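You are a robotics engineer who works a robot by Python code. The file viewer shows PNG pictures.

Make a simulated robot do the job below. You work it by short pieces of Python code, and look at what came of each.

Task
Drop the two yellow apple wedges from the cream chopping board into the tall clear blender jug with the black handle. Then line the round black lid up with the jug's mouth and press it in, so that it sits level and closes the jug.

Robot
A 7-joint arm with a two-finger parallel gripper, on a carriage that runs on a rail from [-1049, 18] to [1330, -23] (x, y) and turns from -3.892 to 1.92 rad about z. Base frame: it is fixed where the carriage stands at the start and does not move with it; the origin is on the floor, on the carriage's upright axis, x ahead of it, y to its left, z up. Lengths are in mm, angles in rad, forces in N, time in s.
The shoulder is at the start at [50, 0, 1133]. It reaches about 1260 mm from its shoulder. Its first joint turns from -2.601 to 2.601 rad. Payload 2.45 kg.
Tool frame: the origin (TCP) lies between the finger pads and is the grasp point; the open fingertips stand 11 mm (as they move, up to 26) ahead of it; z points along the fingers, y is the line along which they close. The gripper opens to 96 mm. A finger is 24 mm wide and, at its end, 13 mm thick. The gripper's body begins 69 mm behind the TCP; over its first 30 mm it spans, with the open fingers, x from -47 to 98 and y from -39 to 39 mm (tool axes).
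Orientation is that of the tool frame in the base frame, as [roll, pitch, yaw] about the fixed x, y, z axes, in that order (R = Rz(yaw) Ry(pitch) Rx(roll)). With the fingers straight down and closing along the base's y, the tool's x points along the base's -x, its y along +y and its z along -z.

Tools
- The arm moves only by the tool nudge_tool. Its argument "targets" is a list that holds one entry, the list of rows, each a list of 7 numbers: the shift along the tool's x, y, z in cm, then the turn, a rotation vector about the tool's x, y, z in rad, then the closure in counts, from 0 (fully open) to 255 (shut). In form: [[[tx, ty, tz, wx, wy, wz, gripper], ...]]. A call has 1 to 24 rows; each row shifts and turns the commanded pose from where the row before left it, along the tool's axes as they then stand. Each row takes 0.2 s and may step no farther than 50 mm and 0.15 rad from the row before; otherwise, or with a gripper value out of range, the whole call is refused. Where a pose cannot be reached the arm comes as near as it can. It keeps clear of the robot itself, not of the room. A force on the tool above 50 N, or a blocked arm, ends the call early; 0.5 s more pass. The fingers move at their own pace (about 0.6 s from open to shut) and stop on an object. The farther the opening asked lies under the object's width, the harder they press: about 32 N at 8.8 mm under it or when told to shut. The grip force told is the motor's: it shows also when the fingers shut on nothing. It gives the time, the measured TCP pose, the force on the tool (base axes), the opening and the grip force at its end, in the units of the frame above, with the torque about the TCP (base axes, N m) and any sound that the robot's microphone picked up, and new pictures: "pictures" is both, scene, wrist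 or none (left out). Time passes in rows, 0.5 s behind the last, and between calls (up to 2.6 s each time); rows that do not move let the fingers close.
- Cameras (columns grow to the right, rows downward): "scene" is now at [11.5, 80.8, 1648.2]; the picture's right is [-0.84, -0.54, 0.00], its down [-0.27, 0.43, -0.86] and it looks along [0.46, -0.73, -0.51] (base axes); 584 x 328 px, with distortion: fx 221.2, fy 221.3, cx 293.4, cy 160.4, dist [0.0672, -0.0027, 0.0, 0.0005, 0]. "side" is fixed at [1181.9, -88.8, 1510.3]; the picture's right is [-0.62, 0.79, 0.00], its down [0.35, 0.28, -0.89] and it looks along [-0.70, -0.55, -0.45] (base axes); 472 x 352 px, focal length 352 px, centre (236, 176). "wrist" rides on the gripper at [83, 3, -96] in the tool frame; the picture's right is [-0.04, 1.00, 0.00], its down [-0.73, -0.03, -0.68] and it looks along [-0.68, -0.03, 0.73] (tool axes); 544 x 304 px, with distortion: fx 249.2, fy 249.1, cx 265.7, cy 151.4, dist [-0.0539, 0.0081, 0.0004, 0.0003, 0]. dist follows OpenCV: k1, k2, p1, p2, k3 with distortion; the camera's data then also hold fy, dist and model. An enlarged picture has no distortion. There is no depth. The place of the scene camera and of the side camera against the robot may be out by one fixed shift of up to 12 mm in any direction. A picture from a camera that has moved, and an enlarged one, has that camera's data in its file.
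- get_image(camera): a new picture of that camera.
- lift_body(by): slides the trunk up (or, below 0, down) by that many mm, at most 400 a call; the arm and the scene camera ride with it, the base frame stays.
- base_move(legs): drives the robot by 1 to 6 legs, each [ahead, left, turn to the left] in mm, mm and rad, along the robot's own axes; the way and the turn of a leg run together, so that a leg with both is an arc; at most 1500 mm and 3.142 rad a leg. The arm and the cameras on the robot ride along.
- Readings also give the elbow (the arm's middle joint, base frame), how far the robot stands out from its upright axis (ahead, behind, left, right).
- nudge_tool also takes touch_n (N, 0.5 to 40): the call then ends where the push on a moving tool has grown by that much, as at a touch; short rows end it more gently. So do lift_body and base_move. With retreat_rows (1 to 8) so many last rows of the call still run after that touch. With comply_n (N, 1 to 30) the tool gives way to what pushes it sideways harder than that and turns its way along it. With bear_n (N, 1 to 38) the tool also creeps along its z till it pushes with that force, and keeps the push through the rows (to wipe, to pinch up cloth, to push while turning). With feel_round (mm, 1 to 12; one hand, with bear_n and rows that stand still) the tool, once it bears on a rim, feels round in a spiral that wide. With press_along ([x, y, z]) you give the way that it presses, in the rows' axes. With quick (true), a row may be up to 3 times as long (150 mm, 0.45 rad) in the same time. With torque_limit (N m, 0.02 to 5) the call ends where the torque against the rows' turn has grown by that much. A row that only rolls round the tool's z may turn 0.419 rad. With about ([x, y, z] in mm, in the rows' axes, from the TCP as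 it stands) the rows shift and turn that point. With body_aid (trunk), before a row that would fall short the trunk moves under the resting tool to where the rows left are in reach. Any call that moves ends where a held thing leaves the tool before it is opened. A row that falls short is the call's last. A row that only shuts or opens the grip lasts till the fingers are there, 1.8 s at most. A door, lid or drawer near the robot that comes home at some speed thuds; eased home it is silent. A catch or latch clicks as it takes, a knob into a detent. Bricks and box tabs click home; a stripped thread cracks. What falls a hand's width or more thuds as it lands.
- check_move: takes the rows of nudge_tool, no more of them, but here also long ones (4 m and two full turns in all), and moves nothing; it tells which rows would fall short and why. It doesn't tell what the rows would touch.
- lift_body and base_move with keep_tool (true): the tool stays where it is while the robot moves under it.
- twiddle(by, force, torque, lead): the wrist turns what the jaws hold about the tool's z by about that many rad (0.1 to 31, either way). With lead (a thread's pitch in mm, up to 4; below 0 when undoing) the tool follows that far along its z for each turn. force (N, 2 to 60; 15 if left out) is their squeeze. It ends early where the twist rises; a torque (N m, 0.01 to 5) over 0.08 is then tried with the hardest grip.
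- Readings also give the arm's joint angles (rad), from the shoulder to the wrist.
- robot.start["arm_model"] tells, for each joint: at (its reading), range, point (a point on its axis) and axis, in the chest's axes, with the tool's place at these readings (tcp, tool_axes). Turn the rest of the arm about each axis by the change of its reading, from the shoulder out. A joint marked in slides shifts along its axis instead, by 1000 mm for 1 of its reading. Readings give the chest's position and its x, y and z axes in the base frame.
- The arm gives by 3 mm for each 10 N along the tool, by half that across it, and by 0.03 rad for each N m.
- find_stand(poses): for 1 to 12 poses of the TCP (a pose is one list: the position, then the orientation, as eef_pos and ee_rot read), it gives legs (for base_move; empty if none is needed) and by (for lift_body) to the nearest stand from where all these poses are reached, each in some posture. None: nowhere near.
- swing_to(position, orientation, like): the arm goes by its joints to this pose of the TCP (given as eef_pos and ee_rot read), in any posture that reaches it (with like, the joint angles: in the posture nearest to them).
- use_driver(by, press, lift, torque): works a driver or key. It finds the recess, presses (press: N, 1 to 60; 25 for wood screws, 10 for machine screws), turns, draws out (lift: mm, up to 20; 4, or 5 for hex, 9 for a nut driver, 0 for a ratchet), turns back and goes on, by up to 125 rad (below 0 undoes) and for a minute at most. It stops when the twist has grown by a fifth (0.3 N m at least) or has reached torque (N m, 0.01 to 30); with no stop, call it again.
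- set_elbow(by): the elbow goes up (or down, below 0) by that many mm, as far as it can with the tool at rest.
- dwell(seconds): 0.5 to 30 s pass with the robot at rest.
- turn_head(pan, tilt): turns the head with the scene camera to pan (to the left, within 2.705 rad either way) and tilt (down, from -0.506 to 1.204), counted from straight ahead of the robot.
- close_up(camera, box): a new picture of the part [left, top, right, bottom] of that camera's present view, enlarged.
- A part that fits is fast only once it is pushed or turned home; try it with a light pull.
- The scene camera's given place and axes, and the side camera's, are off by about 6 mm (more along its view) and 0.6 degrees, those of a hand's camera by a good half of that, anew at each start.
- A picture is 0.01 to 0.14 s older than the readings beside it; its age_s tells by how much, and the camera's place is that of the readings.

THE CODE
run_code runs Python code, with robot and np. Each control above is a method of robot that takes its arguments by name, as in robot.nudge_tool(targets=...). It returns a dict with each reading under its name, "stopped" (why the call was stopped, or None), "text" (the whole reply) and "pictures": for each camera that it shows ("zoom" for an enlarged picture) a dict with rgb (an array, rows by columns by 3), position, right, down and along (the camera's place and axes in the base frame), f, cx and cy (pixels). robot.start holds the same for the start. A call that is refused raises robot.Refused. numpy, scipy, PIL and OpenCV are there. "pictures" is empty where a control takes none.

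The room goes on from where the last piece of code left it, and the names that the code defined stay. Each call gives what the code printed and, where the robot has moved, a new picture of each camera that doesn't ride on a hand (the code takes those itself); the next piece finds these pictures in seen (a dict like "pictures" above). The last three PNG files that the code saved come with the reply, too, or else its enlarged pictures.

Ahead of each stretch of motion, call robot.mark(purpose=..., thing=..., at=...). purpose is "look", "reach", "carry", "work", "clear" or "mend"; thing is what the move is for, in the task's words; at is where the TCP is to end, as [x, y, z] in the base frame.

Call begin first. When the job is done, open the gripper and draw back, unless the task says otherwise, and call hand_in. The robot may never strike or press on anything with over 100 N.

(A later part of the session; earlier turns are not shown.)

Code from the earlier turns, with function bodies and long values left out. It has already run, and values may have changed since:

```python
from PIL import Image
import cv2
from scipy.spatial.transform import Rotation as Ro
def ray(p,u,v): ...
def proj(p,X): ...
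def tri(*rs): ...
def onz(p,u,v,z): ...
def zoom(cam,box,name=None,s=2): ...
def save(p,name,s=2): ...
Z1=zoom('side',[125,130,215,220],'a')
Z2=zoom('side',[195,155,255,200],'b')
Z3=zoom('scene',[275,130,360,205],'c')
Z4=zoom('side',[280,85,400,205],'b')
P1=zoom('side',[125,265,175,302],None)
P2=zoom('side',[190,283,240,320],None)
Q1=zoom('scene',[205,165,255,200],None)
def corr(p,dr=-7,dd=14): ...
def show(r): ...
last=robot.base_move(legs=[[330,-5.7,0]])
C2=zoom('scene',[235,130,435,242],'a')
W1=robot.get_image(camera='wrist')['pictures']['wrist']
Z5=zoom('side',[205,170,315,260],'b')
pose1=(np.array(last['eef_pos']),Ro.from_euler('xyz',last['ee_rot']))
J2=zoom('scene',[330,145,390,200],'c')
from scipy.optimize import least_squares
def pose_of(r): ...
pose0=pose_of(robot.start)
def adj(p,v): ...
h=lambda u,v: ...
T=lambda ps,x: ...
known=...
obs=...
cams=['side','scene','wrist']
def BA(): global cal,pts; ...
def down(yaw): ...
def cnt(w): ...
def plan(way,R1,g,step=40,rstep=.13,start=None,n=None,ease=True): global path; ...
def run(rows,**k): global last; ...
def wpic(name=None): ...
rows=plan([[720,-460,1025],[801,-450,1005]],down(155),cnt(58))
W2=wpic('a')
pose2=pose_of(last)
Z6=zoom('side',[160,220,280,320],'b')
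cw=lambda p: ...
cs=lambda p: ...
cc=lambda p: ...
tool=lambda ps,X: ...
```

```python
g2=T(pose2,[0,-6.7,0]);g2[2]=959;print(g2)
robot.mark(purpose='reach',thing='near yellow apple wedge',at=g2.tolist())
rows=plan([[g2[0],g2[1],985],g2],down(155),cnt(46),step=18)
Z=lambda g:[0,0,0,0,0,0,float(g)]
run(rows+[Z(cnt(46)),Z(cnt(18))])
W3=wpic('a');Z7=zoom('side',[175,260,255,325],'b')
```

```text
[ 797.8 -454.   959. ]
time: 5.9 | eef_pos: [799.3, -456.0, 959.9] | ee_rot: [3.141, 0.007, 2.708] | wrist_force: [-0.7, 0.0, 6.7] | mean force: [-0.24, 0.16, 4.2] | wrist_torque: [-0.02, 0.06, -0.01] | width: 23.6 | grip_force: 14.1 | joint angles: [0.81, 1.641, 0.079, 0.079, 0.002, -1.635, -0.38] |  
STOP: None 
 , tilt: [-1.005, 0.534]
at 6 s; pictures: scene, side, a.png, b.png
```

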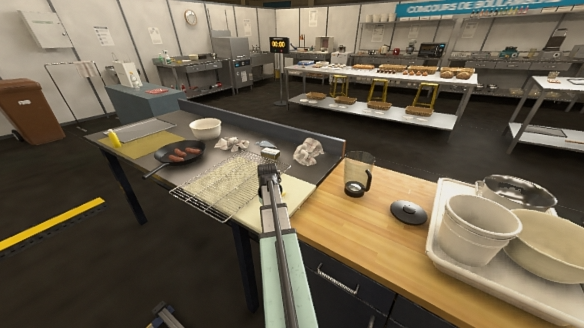

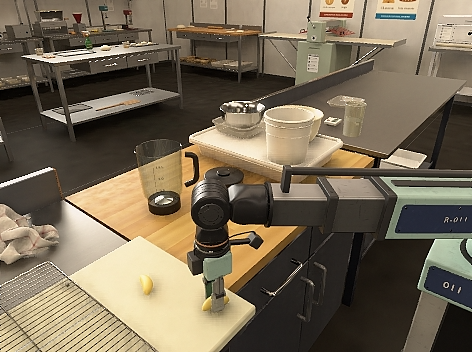

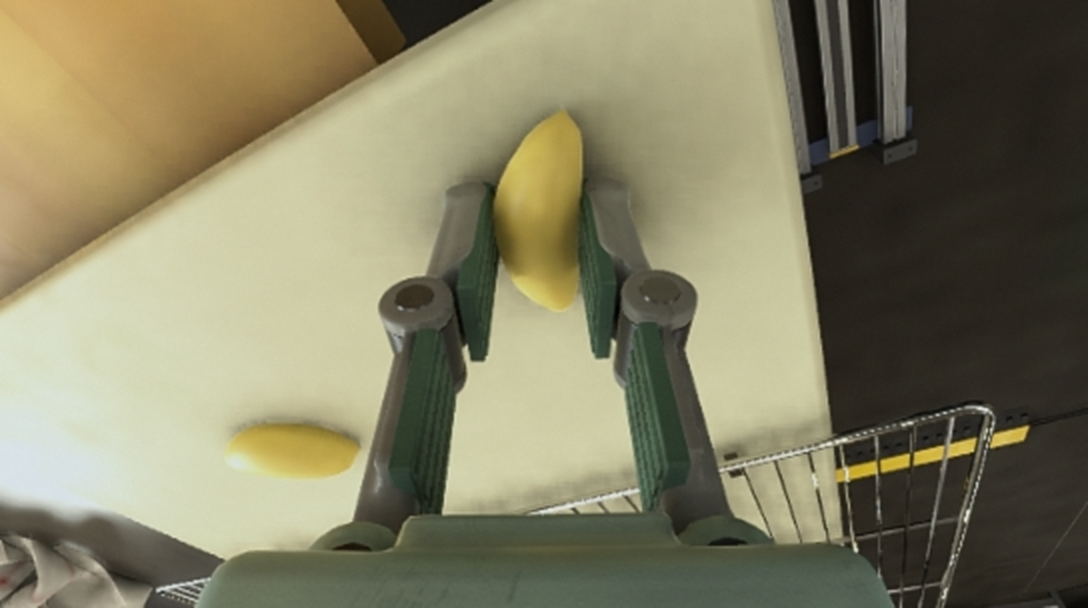

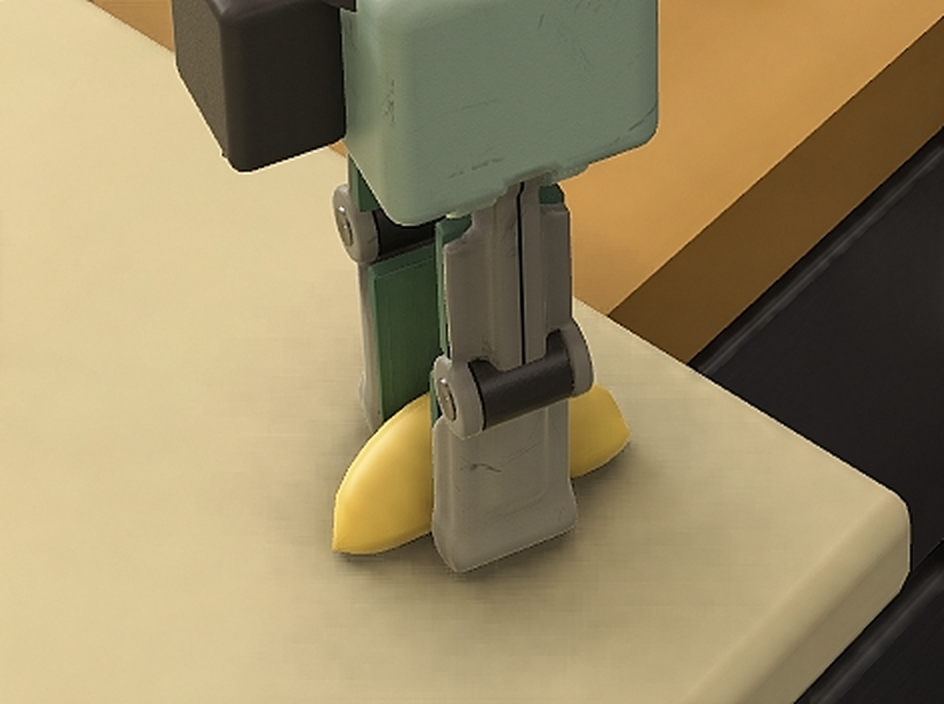

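```python
robot.mark(purpose='carry',thing='near yellow apple wedge to the blender jug',at=[568,-871,1085])
rows=plan([[799,-456,1090],[700,-660,1225],[568,-871,1168]],down(115),cnt(18),step=45)
rows2=plan([[799,-456,1090],[700,-660,1225],[568,-871,1168]],down(115),cnt(18),step=45)
print(np.array(path));t=robot.check_move(targets=[rows])['text'];print(t)
if 'every row' in t:
    run(rows);W4=wpic('a');pose4=pose_of(last);Z8=zoom('side',[105,85,235,220],'b')
```

```text
[[ 798.2 -458.1  982.9]
 [ 791.8 -471.  1022.2]
 [ 781.  -492.3 1056.8]
 [ 767.4 -518.9 1086.4]
 [ 751.8 -548.8 1111.5]
 [ 734.8 -581.1 1132.3]
 [ 716.5 -615.1 1149.3]
 [ 697.4 -650.1 1162.5]
 [ 677.5 -685.9 1172.2]
 [ 657.  -722.  1178.5]
 [ 636.  -758.4 1181.3]
 [ 614.6 -794.6 1180.6]
 [ 593.  -830.5 1176.7]
 [ 576.7 -857.  1171.5]
 [ 568.  -871.  1168. ]]
every row is in reach
time: 9.5 | eef_pos: [568.0, -869.2, 1165.5] | ee_rot: [-3.137, -0.003, 2.001] | wrist_force: [1.0, -0.2, 0.3] | wrist_torque: [0.0, 0.01, -0.01] | width: 23.6 | grip_force: 14.3 | joint angles: [1.346, 1.847, 0.229, 0.229, -0.003, -1.847, -0.213] |  
STOP: None 
 , tilt: [-1.005, 0.534]
at 10 s; pictures: scene, side, a.png, b.png
```

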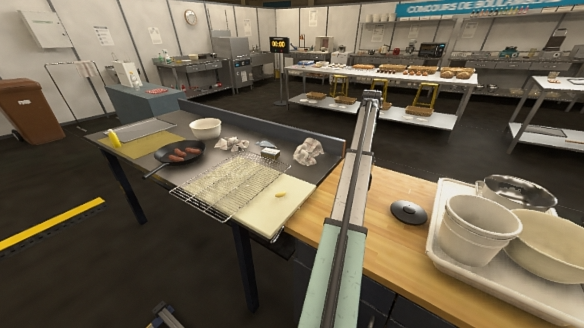

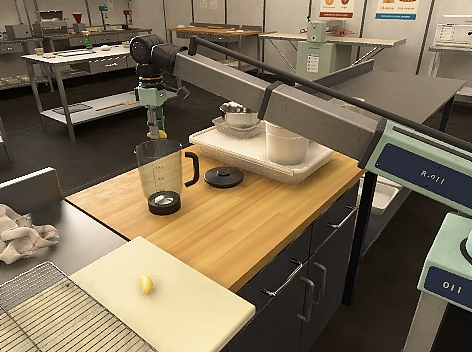

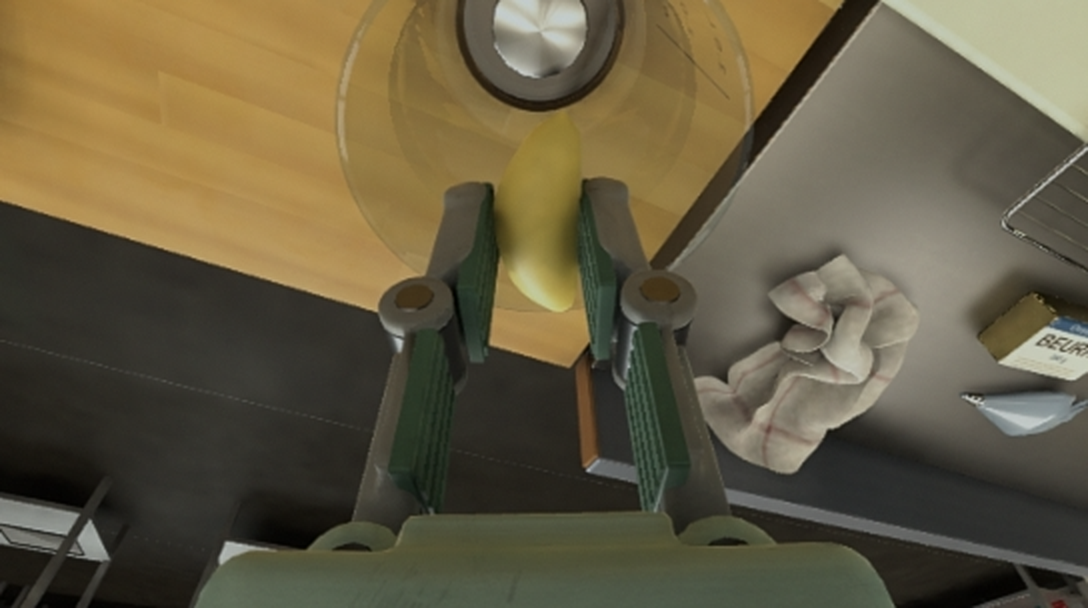

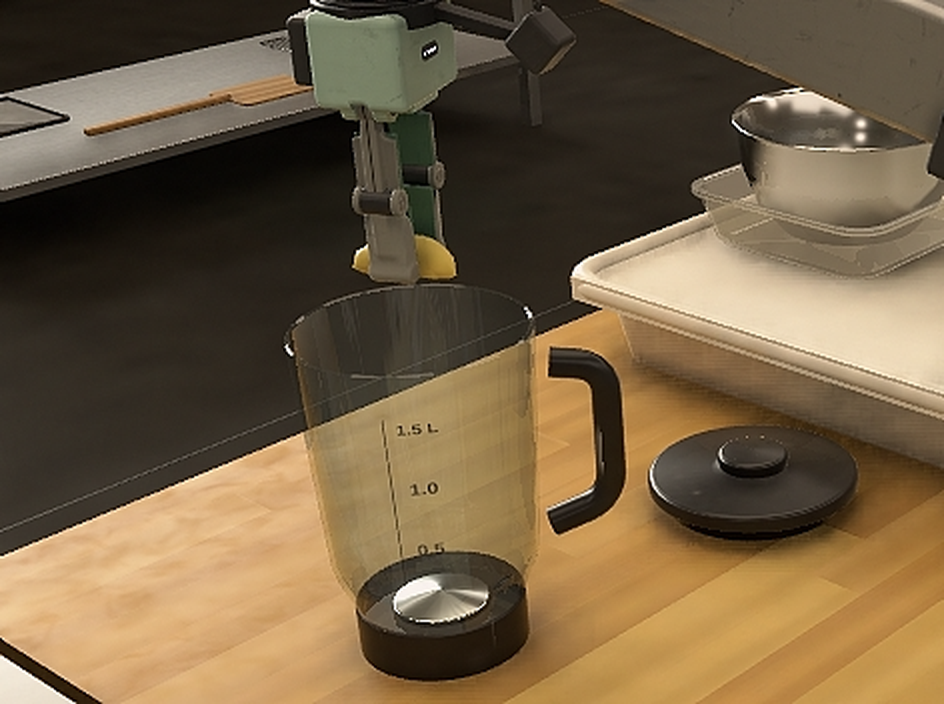

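```python
W4z=zoom('wrist',[150,0,400,165],'a')
def circ(c,r,n=200):
    t=np.linspace(0,2*np.pi,n);return np.array(c)+r*np.stack([np.cos(t),np.sin(t),0*t],1)
def overlay(p,curves,name,s=2):
    im=np.array(Image.fromarray(p['rgb']).resize((p['rgb'].shape[1]*s,p['rgb'].shape[0]*s),Image.LANCZOS))
    for X,col in curves:
        for u,v in (proj(p,X)+.5)*s-.5:
            if 0<=u<im.shape[1] and 0<=v<im.shape[0]:cv2.circle(im,(int(round(u)),int(round(v))),1,col,-1)
    Image.fromarray(im).save(name+'.png')
rimW4=[h(*x) for x in [(372,0),(349,45),(336,100),(339,155),(356,205),(390,250),(724,0),(746,55),(755,115),(746,175),(715,232),(510,311)]]
rimS=[h(*x) for x in [(191,163),(212,121),(270,93),(340,77),(420,72),(500,84),(550,103),(567,128),(350,216),(300,214)]]
def fitc(sets,x0):
    def f(x):return np.array([np.linalg.norm(onz(p,*uv,x[2])[:2]-x[:2])-x[3] for p,L in sets for uv in L])
    s=least_squares(f,x0);return s.x,s.fun
rim,e=fitc([(cw(W4),rimW4),(cs(Z1),rimS)],[568,-871,1103,70]);print(rim,e)
print('cone',onz(cw(W4),*h(540,29),932))
overlay(cw(W4z),[(circ(rim[:3],rim[3],90),(255,0,0))],'b');overlay(cc(J2),[(circ(rim[:3],rim[3],90),(255,0,0))],'c')
```

```text
[ 570.1 -869.2 1105.8   69.8] [-0.  -0.6 -0.8 -0.9 -0.7 -1.3  0.2 -1.1 -1.2 -0.7 -0.7 -1.4 -1.3  0.6
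  1.8  2.2  1.7 -1.3  0.5  1.1  2.3  1.5]
cone [ 569.3 -868.1  932. ]
at 10 s; pictures: a.png, b.png, c.png
```

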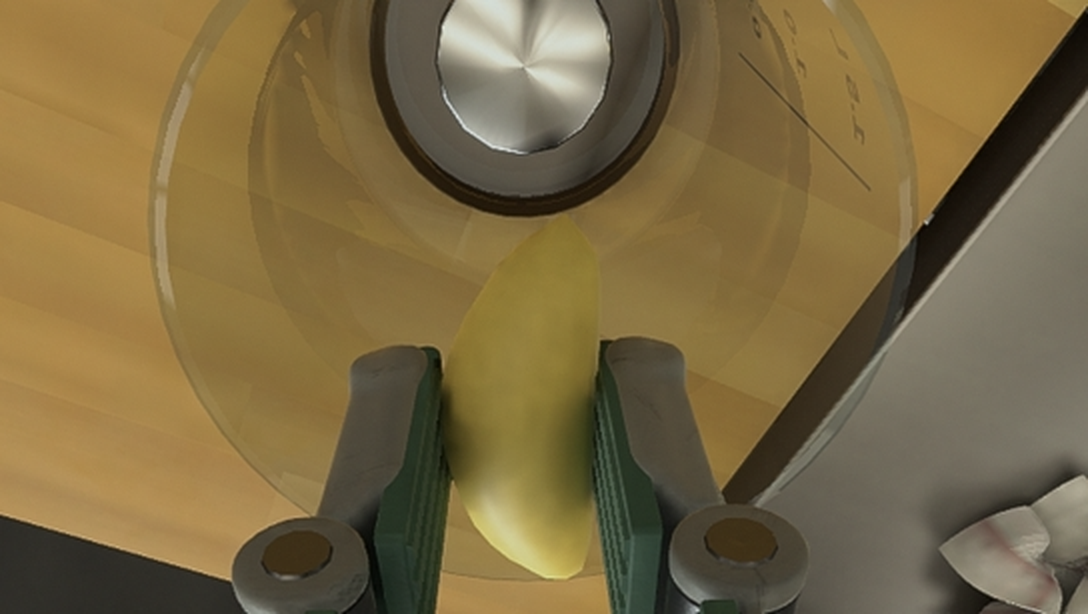

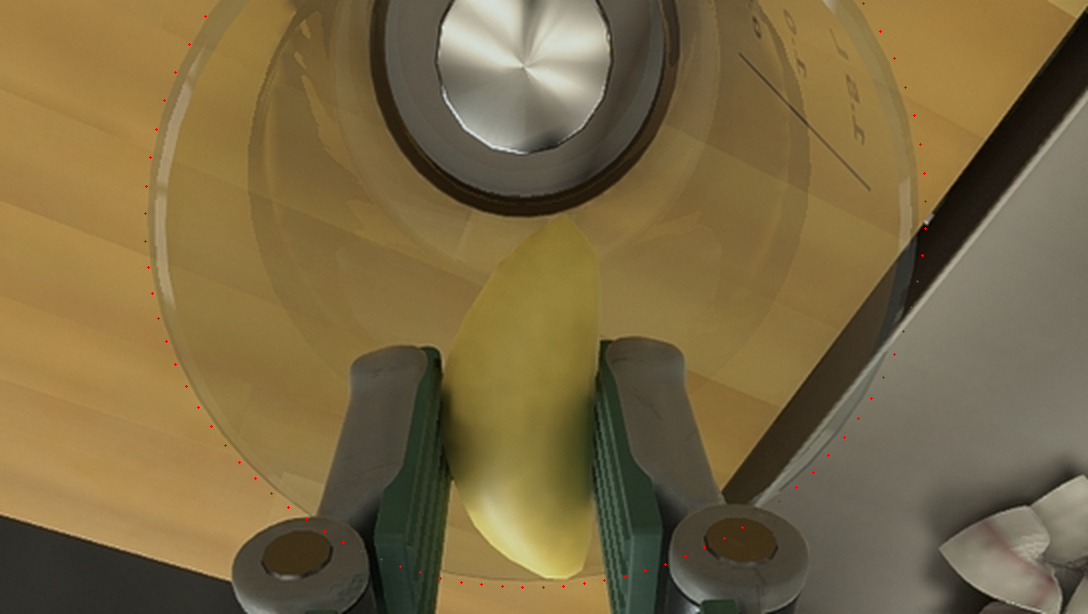

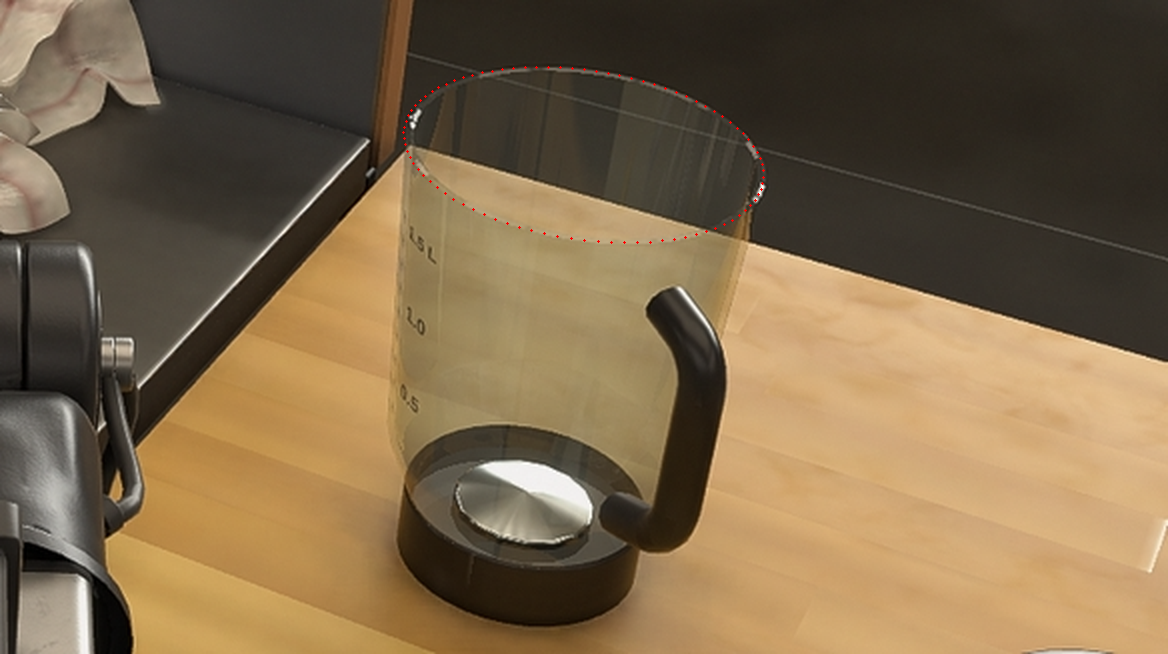

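```python
rows=plan([[569.5,-869,1075]],down(115),cnt(18),step=35)
run(rows+[Z(cnt(18)),Z(cnt(50))])
W5=wpic('a');pose5=pose_of(last)
if last['stopped'] is None and last['width']>42:
    robot.mark(purpose='reach',thing='far yellow apple wedge',at=[849,-607,960])
    p=pose5[0]
    r1=plan([p+[0,0,60]],down(115),cnt(50),n=2,ease=False)
    r2=plan([p+[0,0,135],[690,-760,1215],[849,-607,1130],[849,-607,1005]],down(62.8),cnt(50),step=46,start=(p+[0,0,60],down(115)))
    print(np.array(path));t=robot.check_move(targets=[r1+r2])['text'];print(t)
    if 'every row' in t:
        run(r1+r2);W6=wpic('b');pose6=pose_of(last);Z9=zoom('side',[85,130,255,310],'c')
```

```text
time: 11.4 | eef_pos: [570.3, -868.5, 1073.5] | ee_rot: [3.139, 0.0, 2.009] | wrist_force: [0.5, 0.1, -0.5] | mean force: [0.07, 0.01, -0.33] | wrist_torque: [-0.02, -0.03, 0.01] | width: 50.2 | grip_force: 0.1 | joint angles: [1.346, 1.747, 0.22, 0.22, 0.003, -1.749, -0.216] |  
STOP: None 
 , tilt: [-1.005, 0.534]
heard: thud
[[ 575.8 -863.5 1157. ]
 [ 604.1 -837.5 1179.8]
 [ 637.1 -806.9 1185.4]
 [ 670.4 -776.  1182.3]
 [ 703.  -745.5 1173.7]
 [ 734.7 -715.7 1160.3]
 [ 765.1 -686.9 1142.4]
 [ 793.6 -659.8 1119.6]
 [ 819.2 -635.5 1090.9]
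 [ 839.2 -616.4 1055. ]
 [ 847.7 -608.2 1023.1]
 [ 849.  -607.  1005. ]]
every row is in reach
time: 15.1 | eef_pos: [847.1, -608.3, 1008.1] | ee_rot: [-3.141, -0.005, 1.101] | wrist_force: [0.1, 0.2, -0.2] | wrist_torque: [-0.03, 0.01, 0.03] | width: 50.2 | grip_force: 0.0 | joint angles: [0.902, 1.689, 0.155, 0.155, 0.005, -1.693, 1.136] |  
STOP: None 
 , tilt: [-1.005, 0.534]
at 15 s; pictures: scene, side, a.png, b.png, c.png
```

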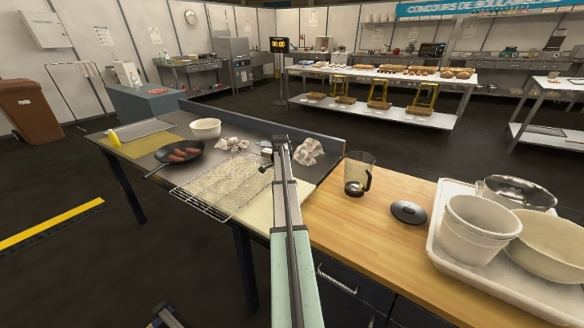

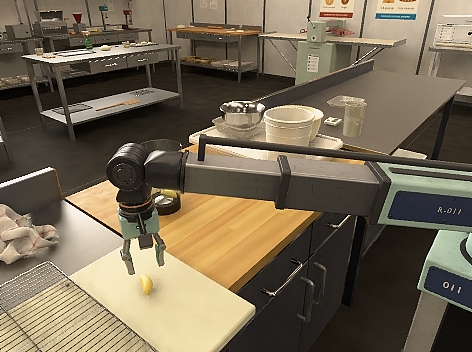

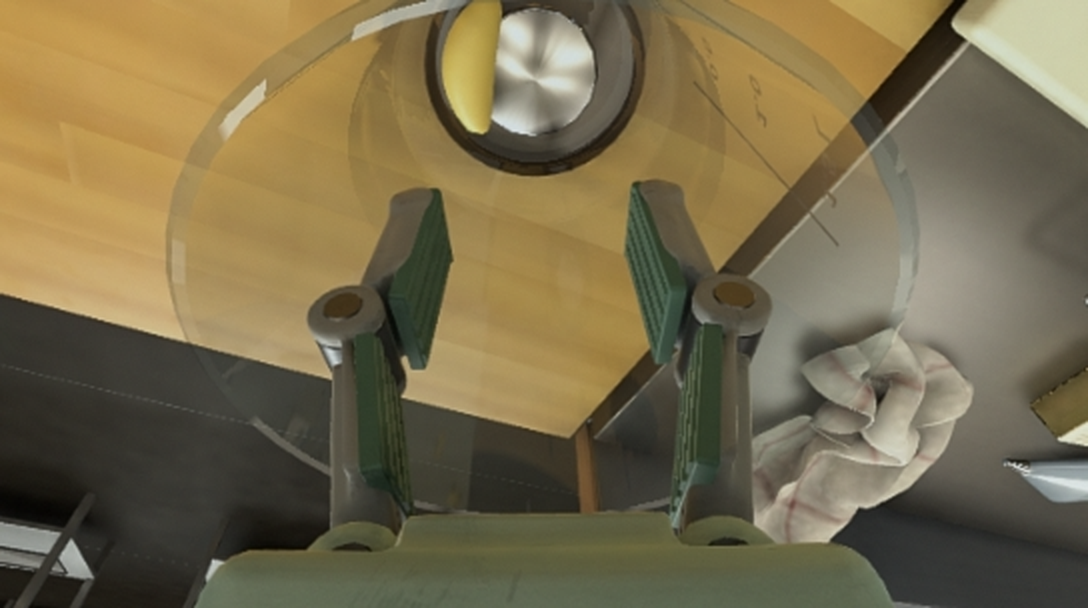

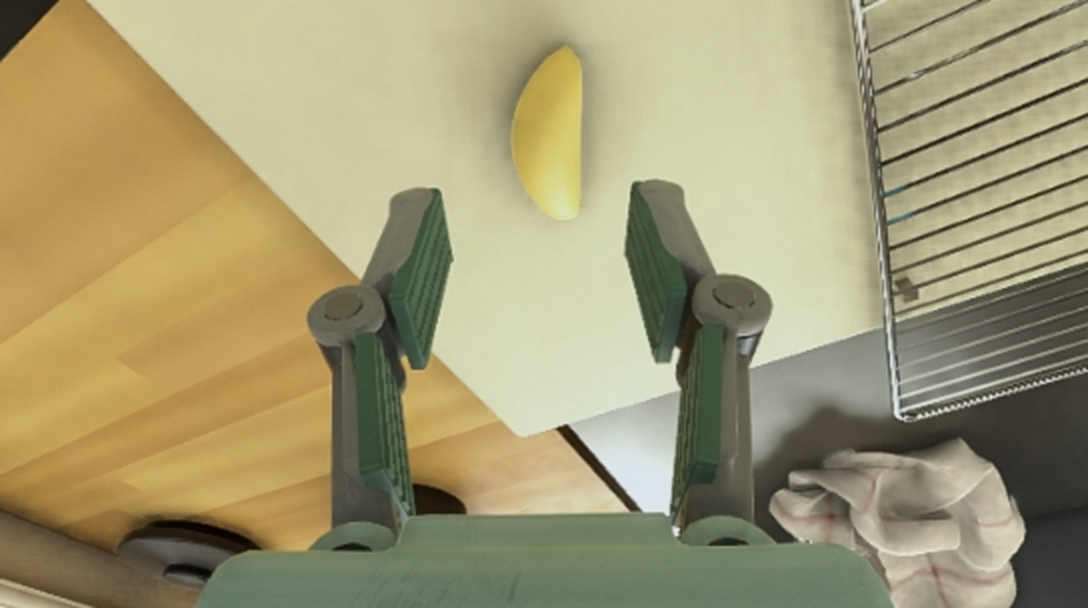

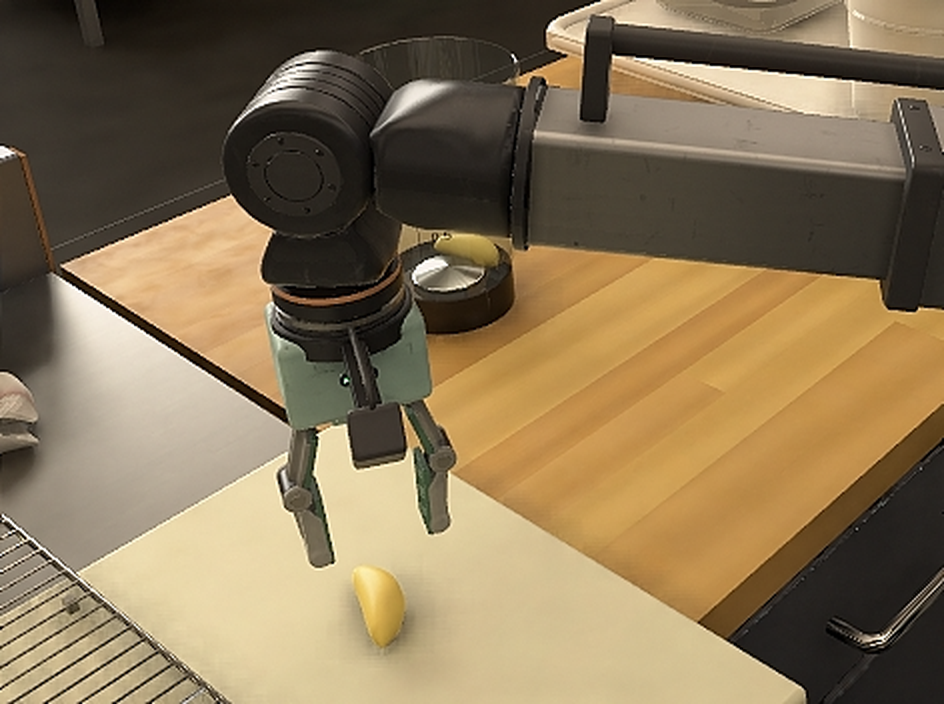

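```python
L=[tool(pose6,onz(cw(W6),*h(*uv),z)) for uv,z in (((511,135),938),((582,135),932),((568,45),936),((567,220),937))];print(np.array(L))
g1=T(pose6,[(L[2][0]+L[3][0])/2,(L[0][1]+L[1][1])/2,48]);g1[2]=960;print(g1)
rows=plan([[g1[0],g1[1],985],g1],down(62),cnt(46),step=18)
run(rows+[Z(cnt(46)),Z(cnt(18))])
W7=wpic('a')
```

```text
[[  8.   -9.5  70.1]
 [  4.2  15.2  76.1]
 [ 35.3  10.1  72.3]
 [-27.9   9.6  71. ]]
[ 851.4 -606.   960. ]
time: 17.2 | eef_pos: [850.2, -605.6, 960.4] | ee_rot: [3.139, 0.001, 1.081] | wrist_force: [-0.3, -0.5, 0.4] | mean force: [-0.16, 0.03, 0.44] | wrist_torque: [-0.01, 0.01, -0.01] | width: 24.2 | grip_force: 15.4 | joint angles: [0.895, 1.628, 0.152, 0.152, 0.0, -1.627, 1.161] |  
STOP: None 
 , tilt: [-1.005, 0.534]
at 17 s; pictures: scene, side, a.png
```

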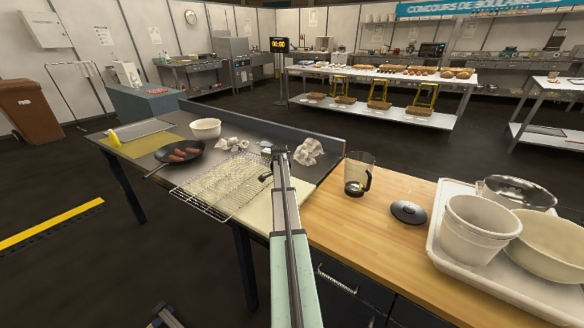

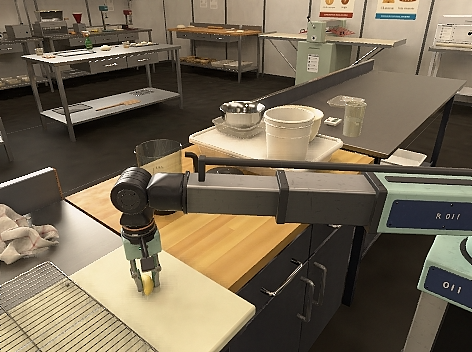

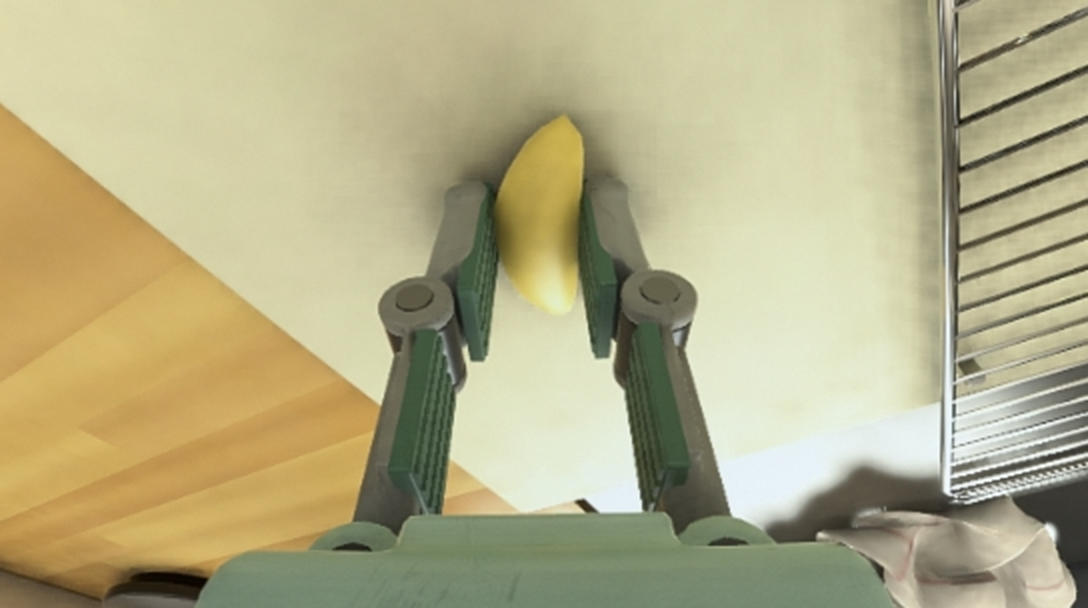

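```python
robot.mark(purpose='carry',thing='far yellow apple wedge to the blender jug',at=[569.5,-869,1075])
p=pose_of(last)[0];m=np.array([569.5,-869,1140])
r1=plan([p+[0,0,170],[700,-750,1240],m+[0,0,85],m],down(80),cnt(18),step=45,ease=True);print(np.array(path))
r2=plan([[569.5,-869,1075]],down(80),cnt(18),n=3,start=(m,down(80)),ease=False)
t=robot.check_move(targets=[r1+r2])['text'];print(t)
if 'every row' in t:
    run(r1+r2)
    if last['stopped'] is None and 15<last['width']<28:
        run([Z(cnt(50))])
    W8=wpic('a');pose8=pose_of(last);Z10=zoom('side',[115,110,255,220],'b');L3=zoom('scene',[380,195,436,230],'c')
```

```text
[[ 849.1 -606.6  983.6]
 [ 841.8 -613.6 1024.7]
 [ 828.2 -626.6 1062.6]
 [ 809.7 -644.3 1096.3]
 [ 787.3 -665.5 1125.4]
 [ 762.2 -689.3 1149.9]
 [ 735.  -714.9 1169.8]
 [ 706.3 -742.  1185.1]
 [ 676.3 -770.  1195.4]
 [ 645.5 -798.7 1200. ]
 [ 614.6 -827.4 1196.8]
 [ 585.9 -854.  1181.2]
 [ 571.6 -867.1 1156.6]
 [ 569.5 -869.  1140. ]]
every row is in reach
time: 21.2 | eef_pos: [571.4, -867.6, 1076.2] | ee_rot: [-3.138, 0.0, 1.396] | wrist_force: [-0.2, 0.6, -0.1] | wrist_torque: [-0.02, -0.05, -0.03] | width: 24.2 | grip_force: 15.4 | joint angles: [1.344, 1.749, 0.22, 0.22, -0.002, -1.751, 0.398] |  
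STOP: None 
 , tilt: [-1.005, 0.534]
time: 21.7 | eef_pos: [571.4, -867.6, 1076.2] | ee_rot: [-3.138, 0.0, 1.396] | wrist_force: [-0.7, -0.8, 0.5] | mean force: [-0.03, 0.04, -0.17] | wrist_torque: [-0.02, 0.01, 0.01] | width: 50.6 | grip_force: 0.0 | joint angles: [1.344, 1.749, 0.22, 0.22, -0.002, -1.751, 0.398] |  
STOP: None 
 , tilt: [-1.005, 0.534]
heard: thud
at 22 s; pictures: scene, side, a.png, b.png, c.png
```

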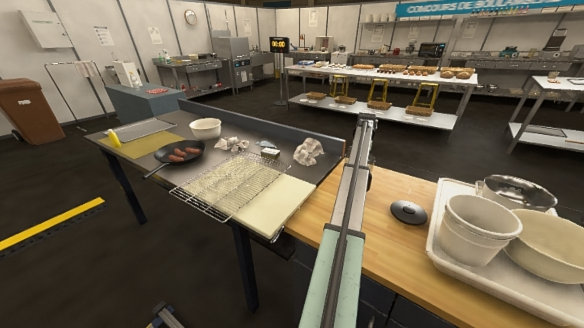

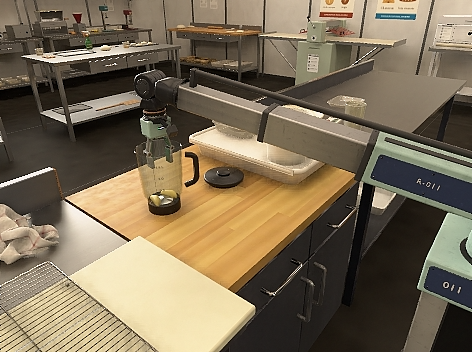

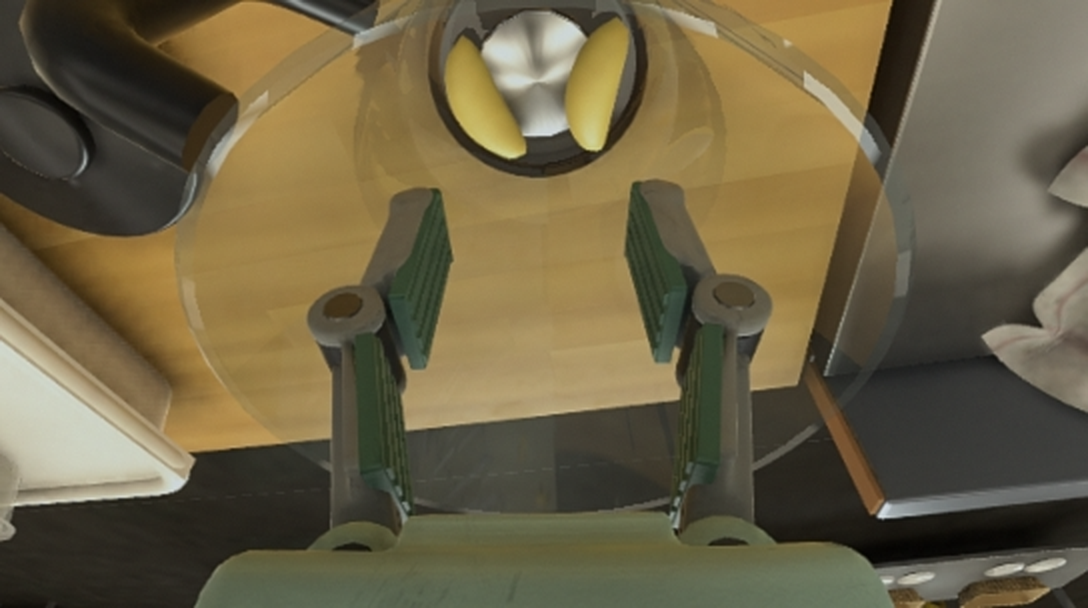

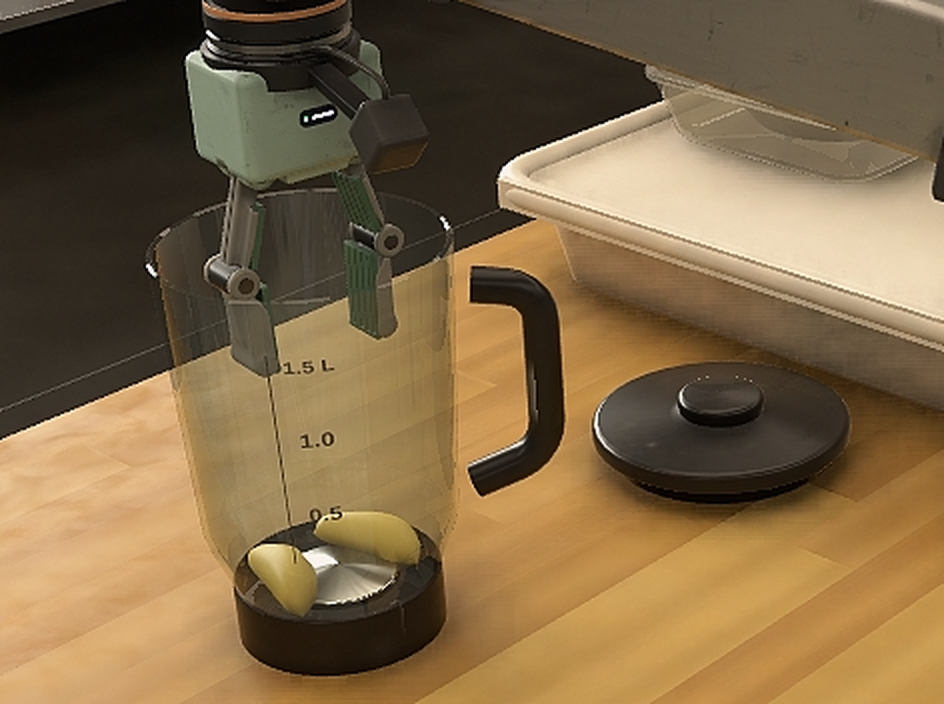

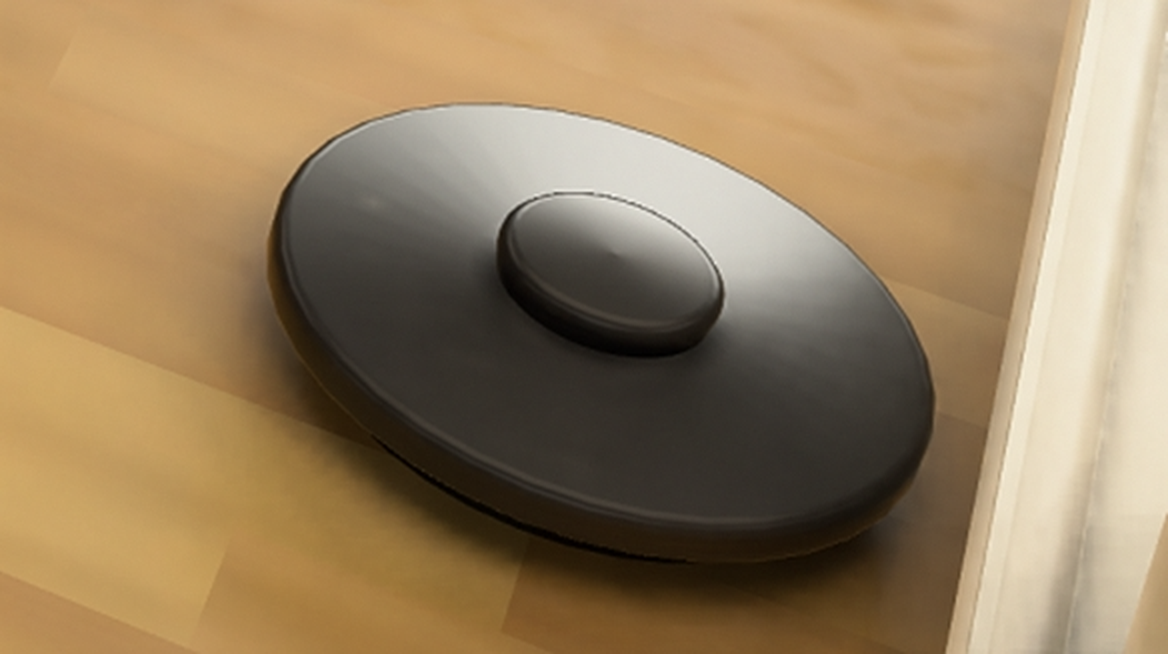

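```python
obs['knob']=[('side',Z2,h(456,259)),('scene',Z3,h(790,474)),('scene',L3,h(613,258))]
obs['cone']+=[('wrist',W4,h(540,35)),('wrist',W5,h(532,76)),('wrist',W8,h(536,80))]
obs['fc']=[('wrist',W4,h(571,367)),('wrist',W5,h(571,438)),('wrist',W8,h(799,385)),('side',Z9,h(60,264)),('scene',Z3,h(467,132)),('scene',J2,h(409,146))]
obs['w1a'].append(('wrist',W6,h(568,45)));obs['w1b'].append(('wrist',W6,h(569,220)))
BA()
rimW5=[h(*x) for x in [(166,240),(180,172),(222,104),(280,48),(350,6),(176,310),(205,366),(918,240),(903,166),(870,112),(800,45),(904,318)]]
rimW8=[h(*x) for x in [(175,250),(186,315),(222,385),(280,445),(278,60),(345,20),(914,240),(900,170),(862,110),(800,53),(730,12),(905,305),(870,380),(820,435)]]
for z in(1102,1104,1106):
  for W,L,ps in((W4,rimW4,pose4),(W5,rimW5,pose5),(W8,rimW8,pose8)):
    X=np.array([onz(cw(W),*uv,z)[:2] for uv in L]);s=least_squares(lambda x:np.linalg.norm(X-x[:2],axis=1)-x[2],[570,-869,70]);print(z,s.x,np.abs(s.fun).max().round(1))
k=pts['knob'];cx,cy=k[:2]
cur=[(circ([cx,cy,k[2]-2],24,40),(255,0,0)),(circ([cx,cy,k[2]-12],23,40),(0,255,0)),(circ([cx,cy,k[2]-16],71.5,90),(0,255,255)),(circ([cx,cy,k[2]-25],71.5,90),(255,255,0)),(circ([cx,cy,900],63,90),(255,0,255))]
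overlay(cs(Z2),cur,'a');overlay(cc(L3),cur,'b')
Sx=seen['scene'];Sd=robot.start['pictures']['side']
print('bucket top',tri(ray(cc(Sx),484,215),ray(cs(Sd),290,114)))
print('tub corners',tri(ray(cc(Sx),440,178),ray(cs(Sd),190,136)),tri(ray(cc(Sx),426,254),ray(cs(Sd),303,172)))
```

```text
{'side': array([-5.9,  9.9, -0.1, -5.7, -1. ,  3. ]), 'scene': array([-1.9, -0.1,  7.7, -8.2, -8.6,  4.3]), 'wrist': array([-2.3, -0.1,  6.3, -4.3, -2.4,  2. ])} [11.6 10.6] 28.48020350327631
w2a [ 830.7 -460.4  937.9] [0.9 0.8 1.3]
w2b [ 774.4 -433.9  935.5] [0.9 0.7 1.3]
w1a [ 871.1 -583.4  933.8] [0.8 0.9 1.4]
w1b [ 843.3 -638.3  935.4] [0.8 1.1 1.5]
cc [ 749.6 -482.4  900.2] [1.9 1.3 2.3]
knob [ 313.5 -834.9  937.3] [1.2 1.7 1.9]
mouth [ 569.2 -872.  1102.4] [1.1 1.7 1.7]
cone [ 570.  -871.1  929.3] [0.7 1.  1.9]
fc [  739.2 -1180.1   901. ] [1.3 2.5 2.4]
1102 [ 571.  -870.8   70.6] 0.6
1102 [ 570.  -871.6   70.1] 0.4
1102 [ 570.6 -873.1   71.6] 1.2
1104 [ 570.5 -869.8   69.7] 0.6
1104 [ 569.  -869.4   68. ] 0.4
1104 [ 571.1 -870.6   69.4] 1.1
1106 [ 570.1 -868.9   68.8] 0.6
1106 [ 568.1 -867.1   65.8] 0.4
1106 [ 571.6 -868.2   67.3] 1.1
bucket top (array([ 134.5, -677.2, 1135.5]), [2.6, 2.6])
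tub corners (array([  228.1, -1085.3,   989. ]), [2.5, 2.5]) (array([ 239.9, -560.1,  993. ]), [4.4, 4.4])
at 22 s; pictures: a.png, b.png
```

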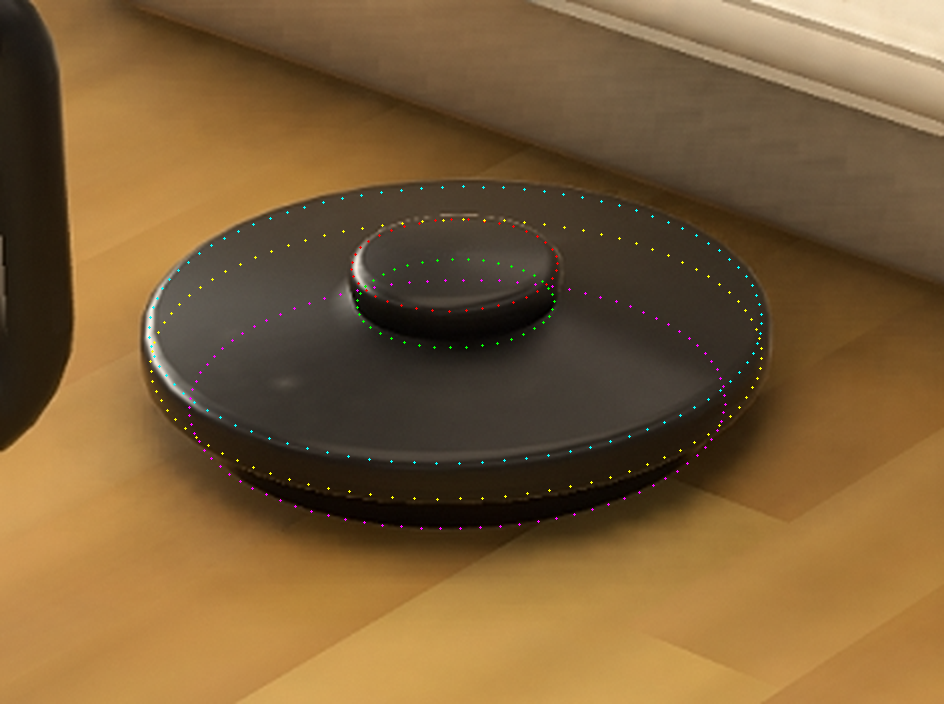

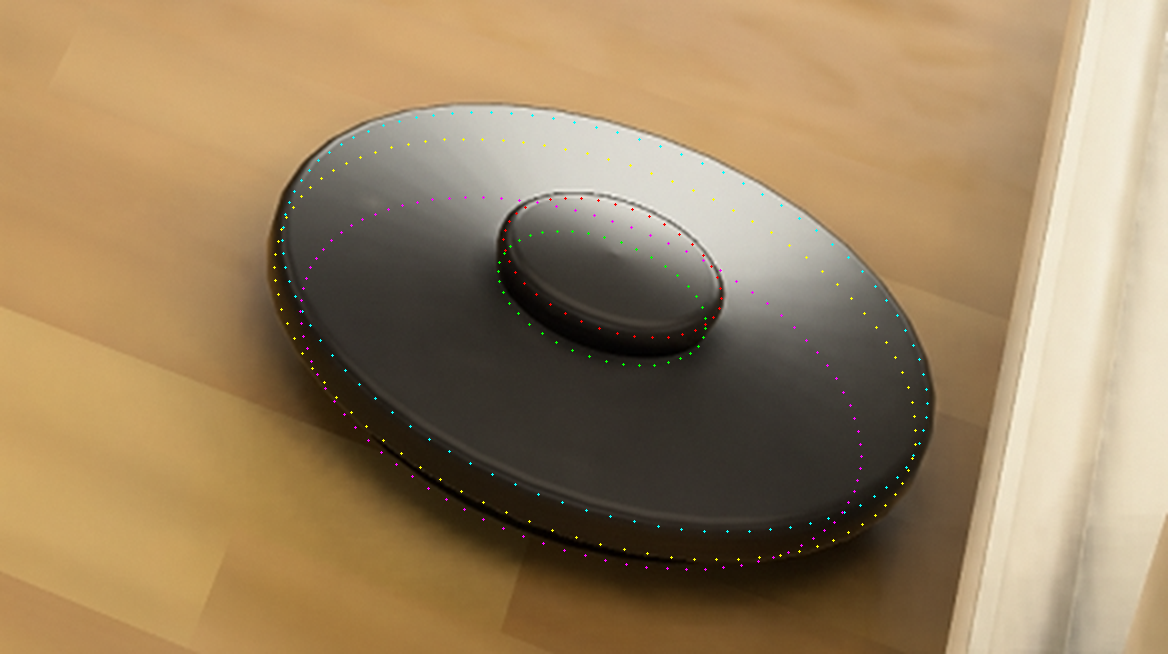

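```python
robot.mark(purpose='reach',thing='round black lid',at=[313.5,-835,953])
p=pose8[0];k=np.array([313.5,-835,990])
r1=plan([p+[0,0,60]],down(80),cnt(50),n=2,ease=False)
r2=plan([p+[0,0,130],[420,-850,1215],k+[5,0,150],k],down(85),lambda a:cnt(50) if a<.3 else cnt(66),step=45,start=(p+[0,0,60],down(80)))
print(np.array(path));t=robot.check_move(targets=[r1+r2])['text'];print(t)
if 'every row' in t:
    run(r1+r2);W9=wpic('a');pose9=pose_of(last);Z11=zoom('side',[185,130,275,200],'b')
```

```text
[[ 565.1 -866.9 1157.6]
 [ 531.9 -862.9 1180.4]
 [ 491.5 -857.9 1185.8]
 [ 451.1 -852.8 1180. ]
 [ 413.1 -848.  1165.2]
 [ 379.2 -843.5 1142.2]
 [ 351.6 -839.9 1112. ]
 [ 331.5 -837.2 1076.2]
 [ 319.1 -835.6 1037. ]
 [ 314.5 -835.1 1006.5]
 [ 313.5 -835.   990. ]]
every row is in reach
time: 25.1 | eef_pos: [312.7, -834.5, 989.3] | ee_rot: [3.137, 0.002, 1.481] | wrist_force: [0.6, 0.4, -0.4] | wrist_torque: [0.02, 0.0, 0.01] | width: 66.4 | grip_force: 0.1 | joint angles: [1.642, 1.658, 0.187, 0.187, 0.005, -1.656, 0.016] |  
STOP: None 
 , tilt: [-1.005, 0.534]
at 25 s; pictures: scene, side, a.png, b.png
```

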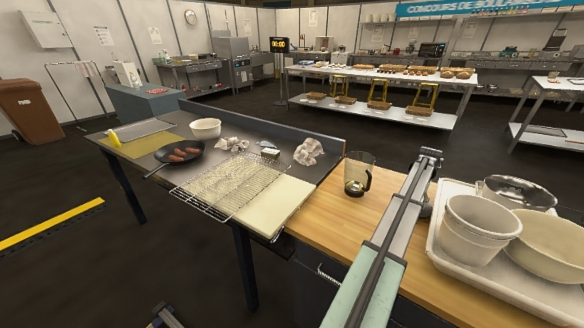

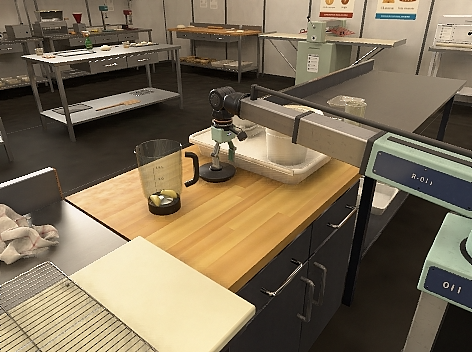

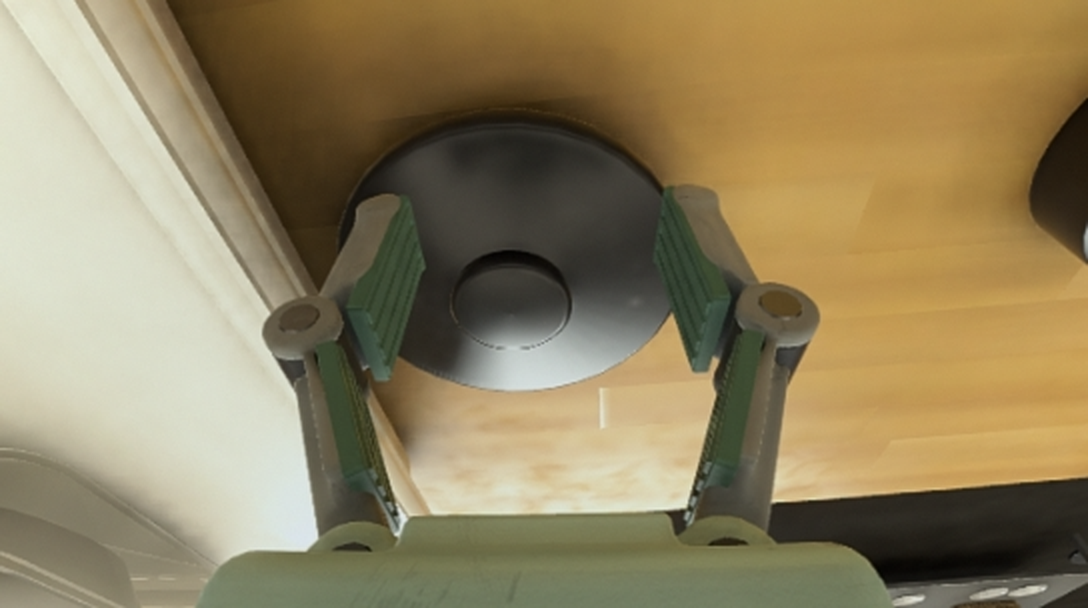

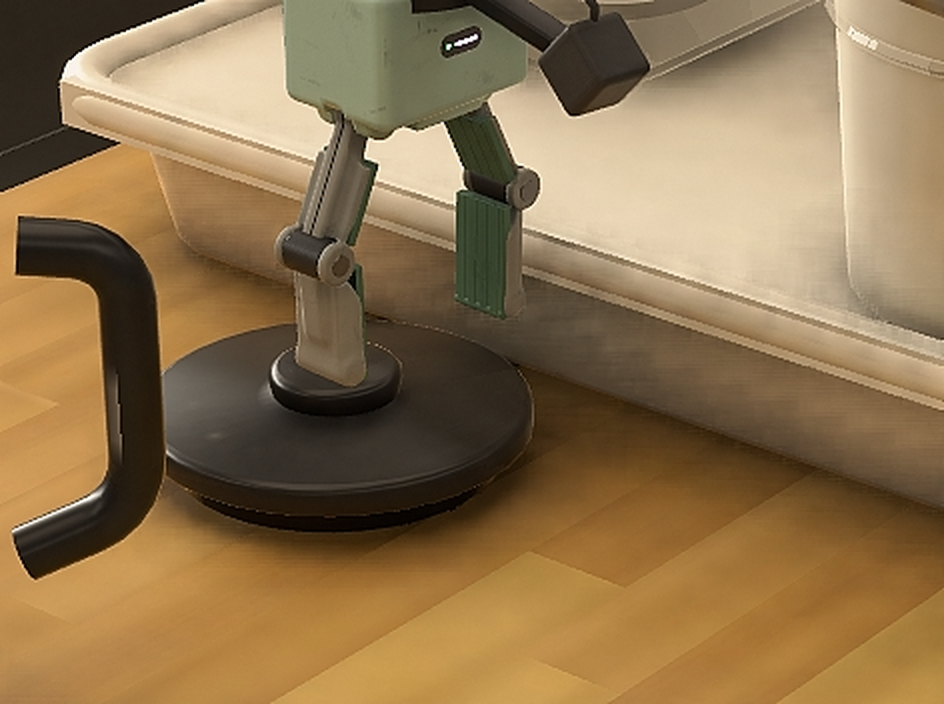

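```python
W9b=zoom('wrist',[160,45,350,205],'a')
Z12=zoom('side',[186,150,246,195],'b')
J3=zoom('scene',[330,145,390,200])
Z13=zoom('side',[125,130,215,220])
print('knob now',tri(ray(cw(W9),*h(511,307)),ray(cs(Z11),*h(336,368))))
im=np.concatenate([cv2.absdiff(J2['rgb'],J3['rgb'])[:327],cv2.absdiff(Z1['rgb'],Z13['rgb'])[:327]],1)
Image.fromarray(np.clip(im.astype(int)*3,0,255).astype('uint8')).save('c.png')
```

```text
knob now (array([ 293.4, -890.3,  934.8]), [2.4, 2.4])
at 25 s; pictures: a.png, b.png, c.png
```

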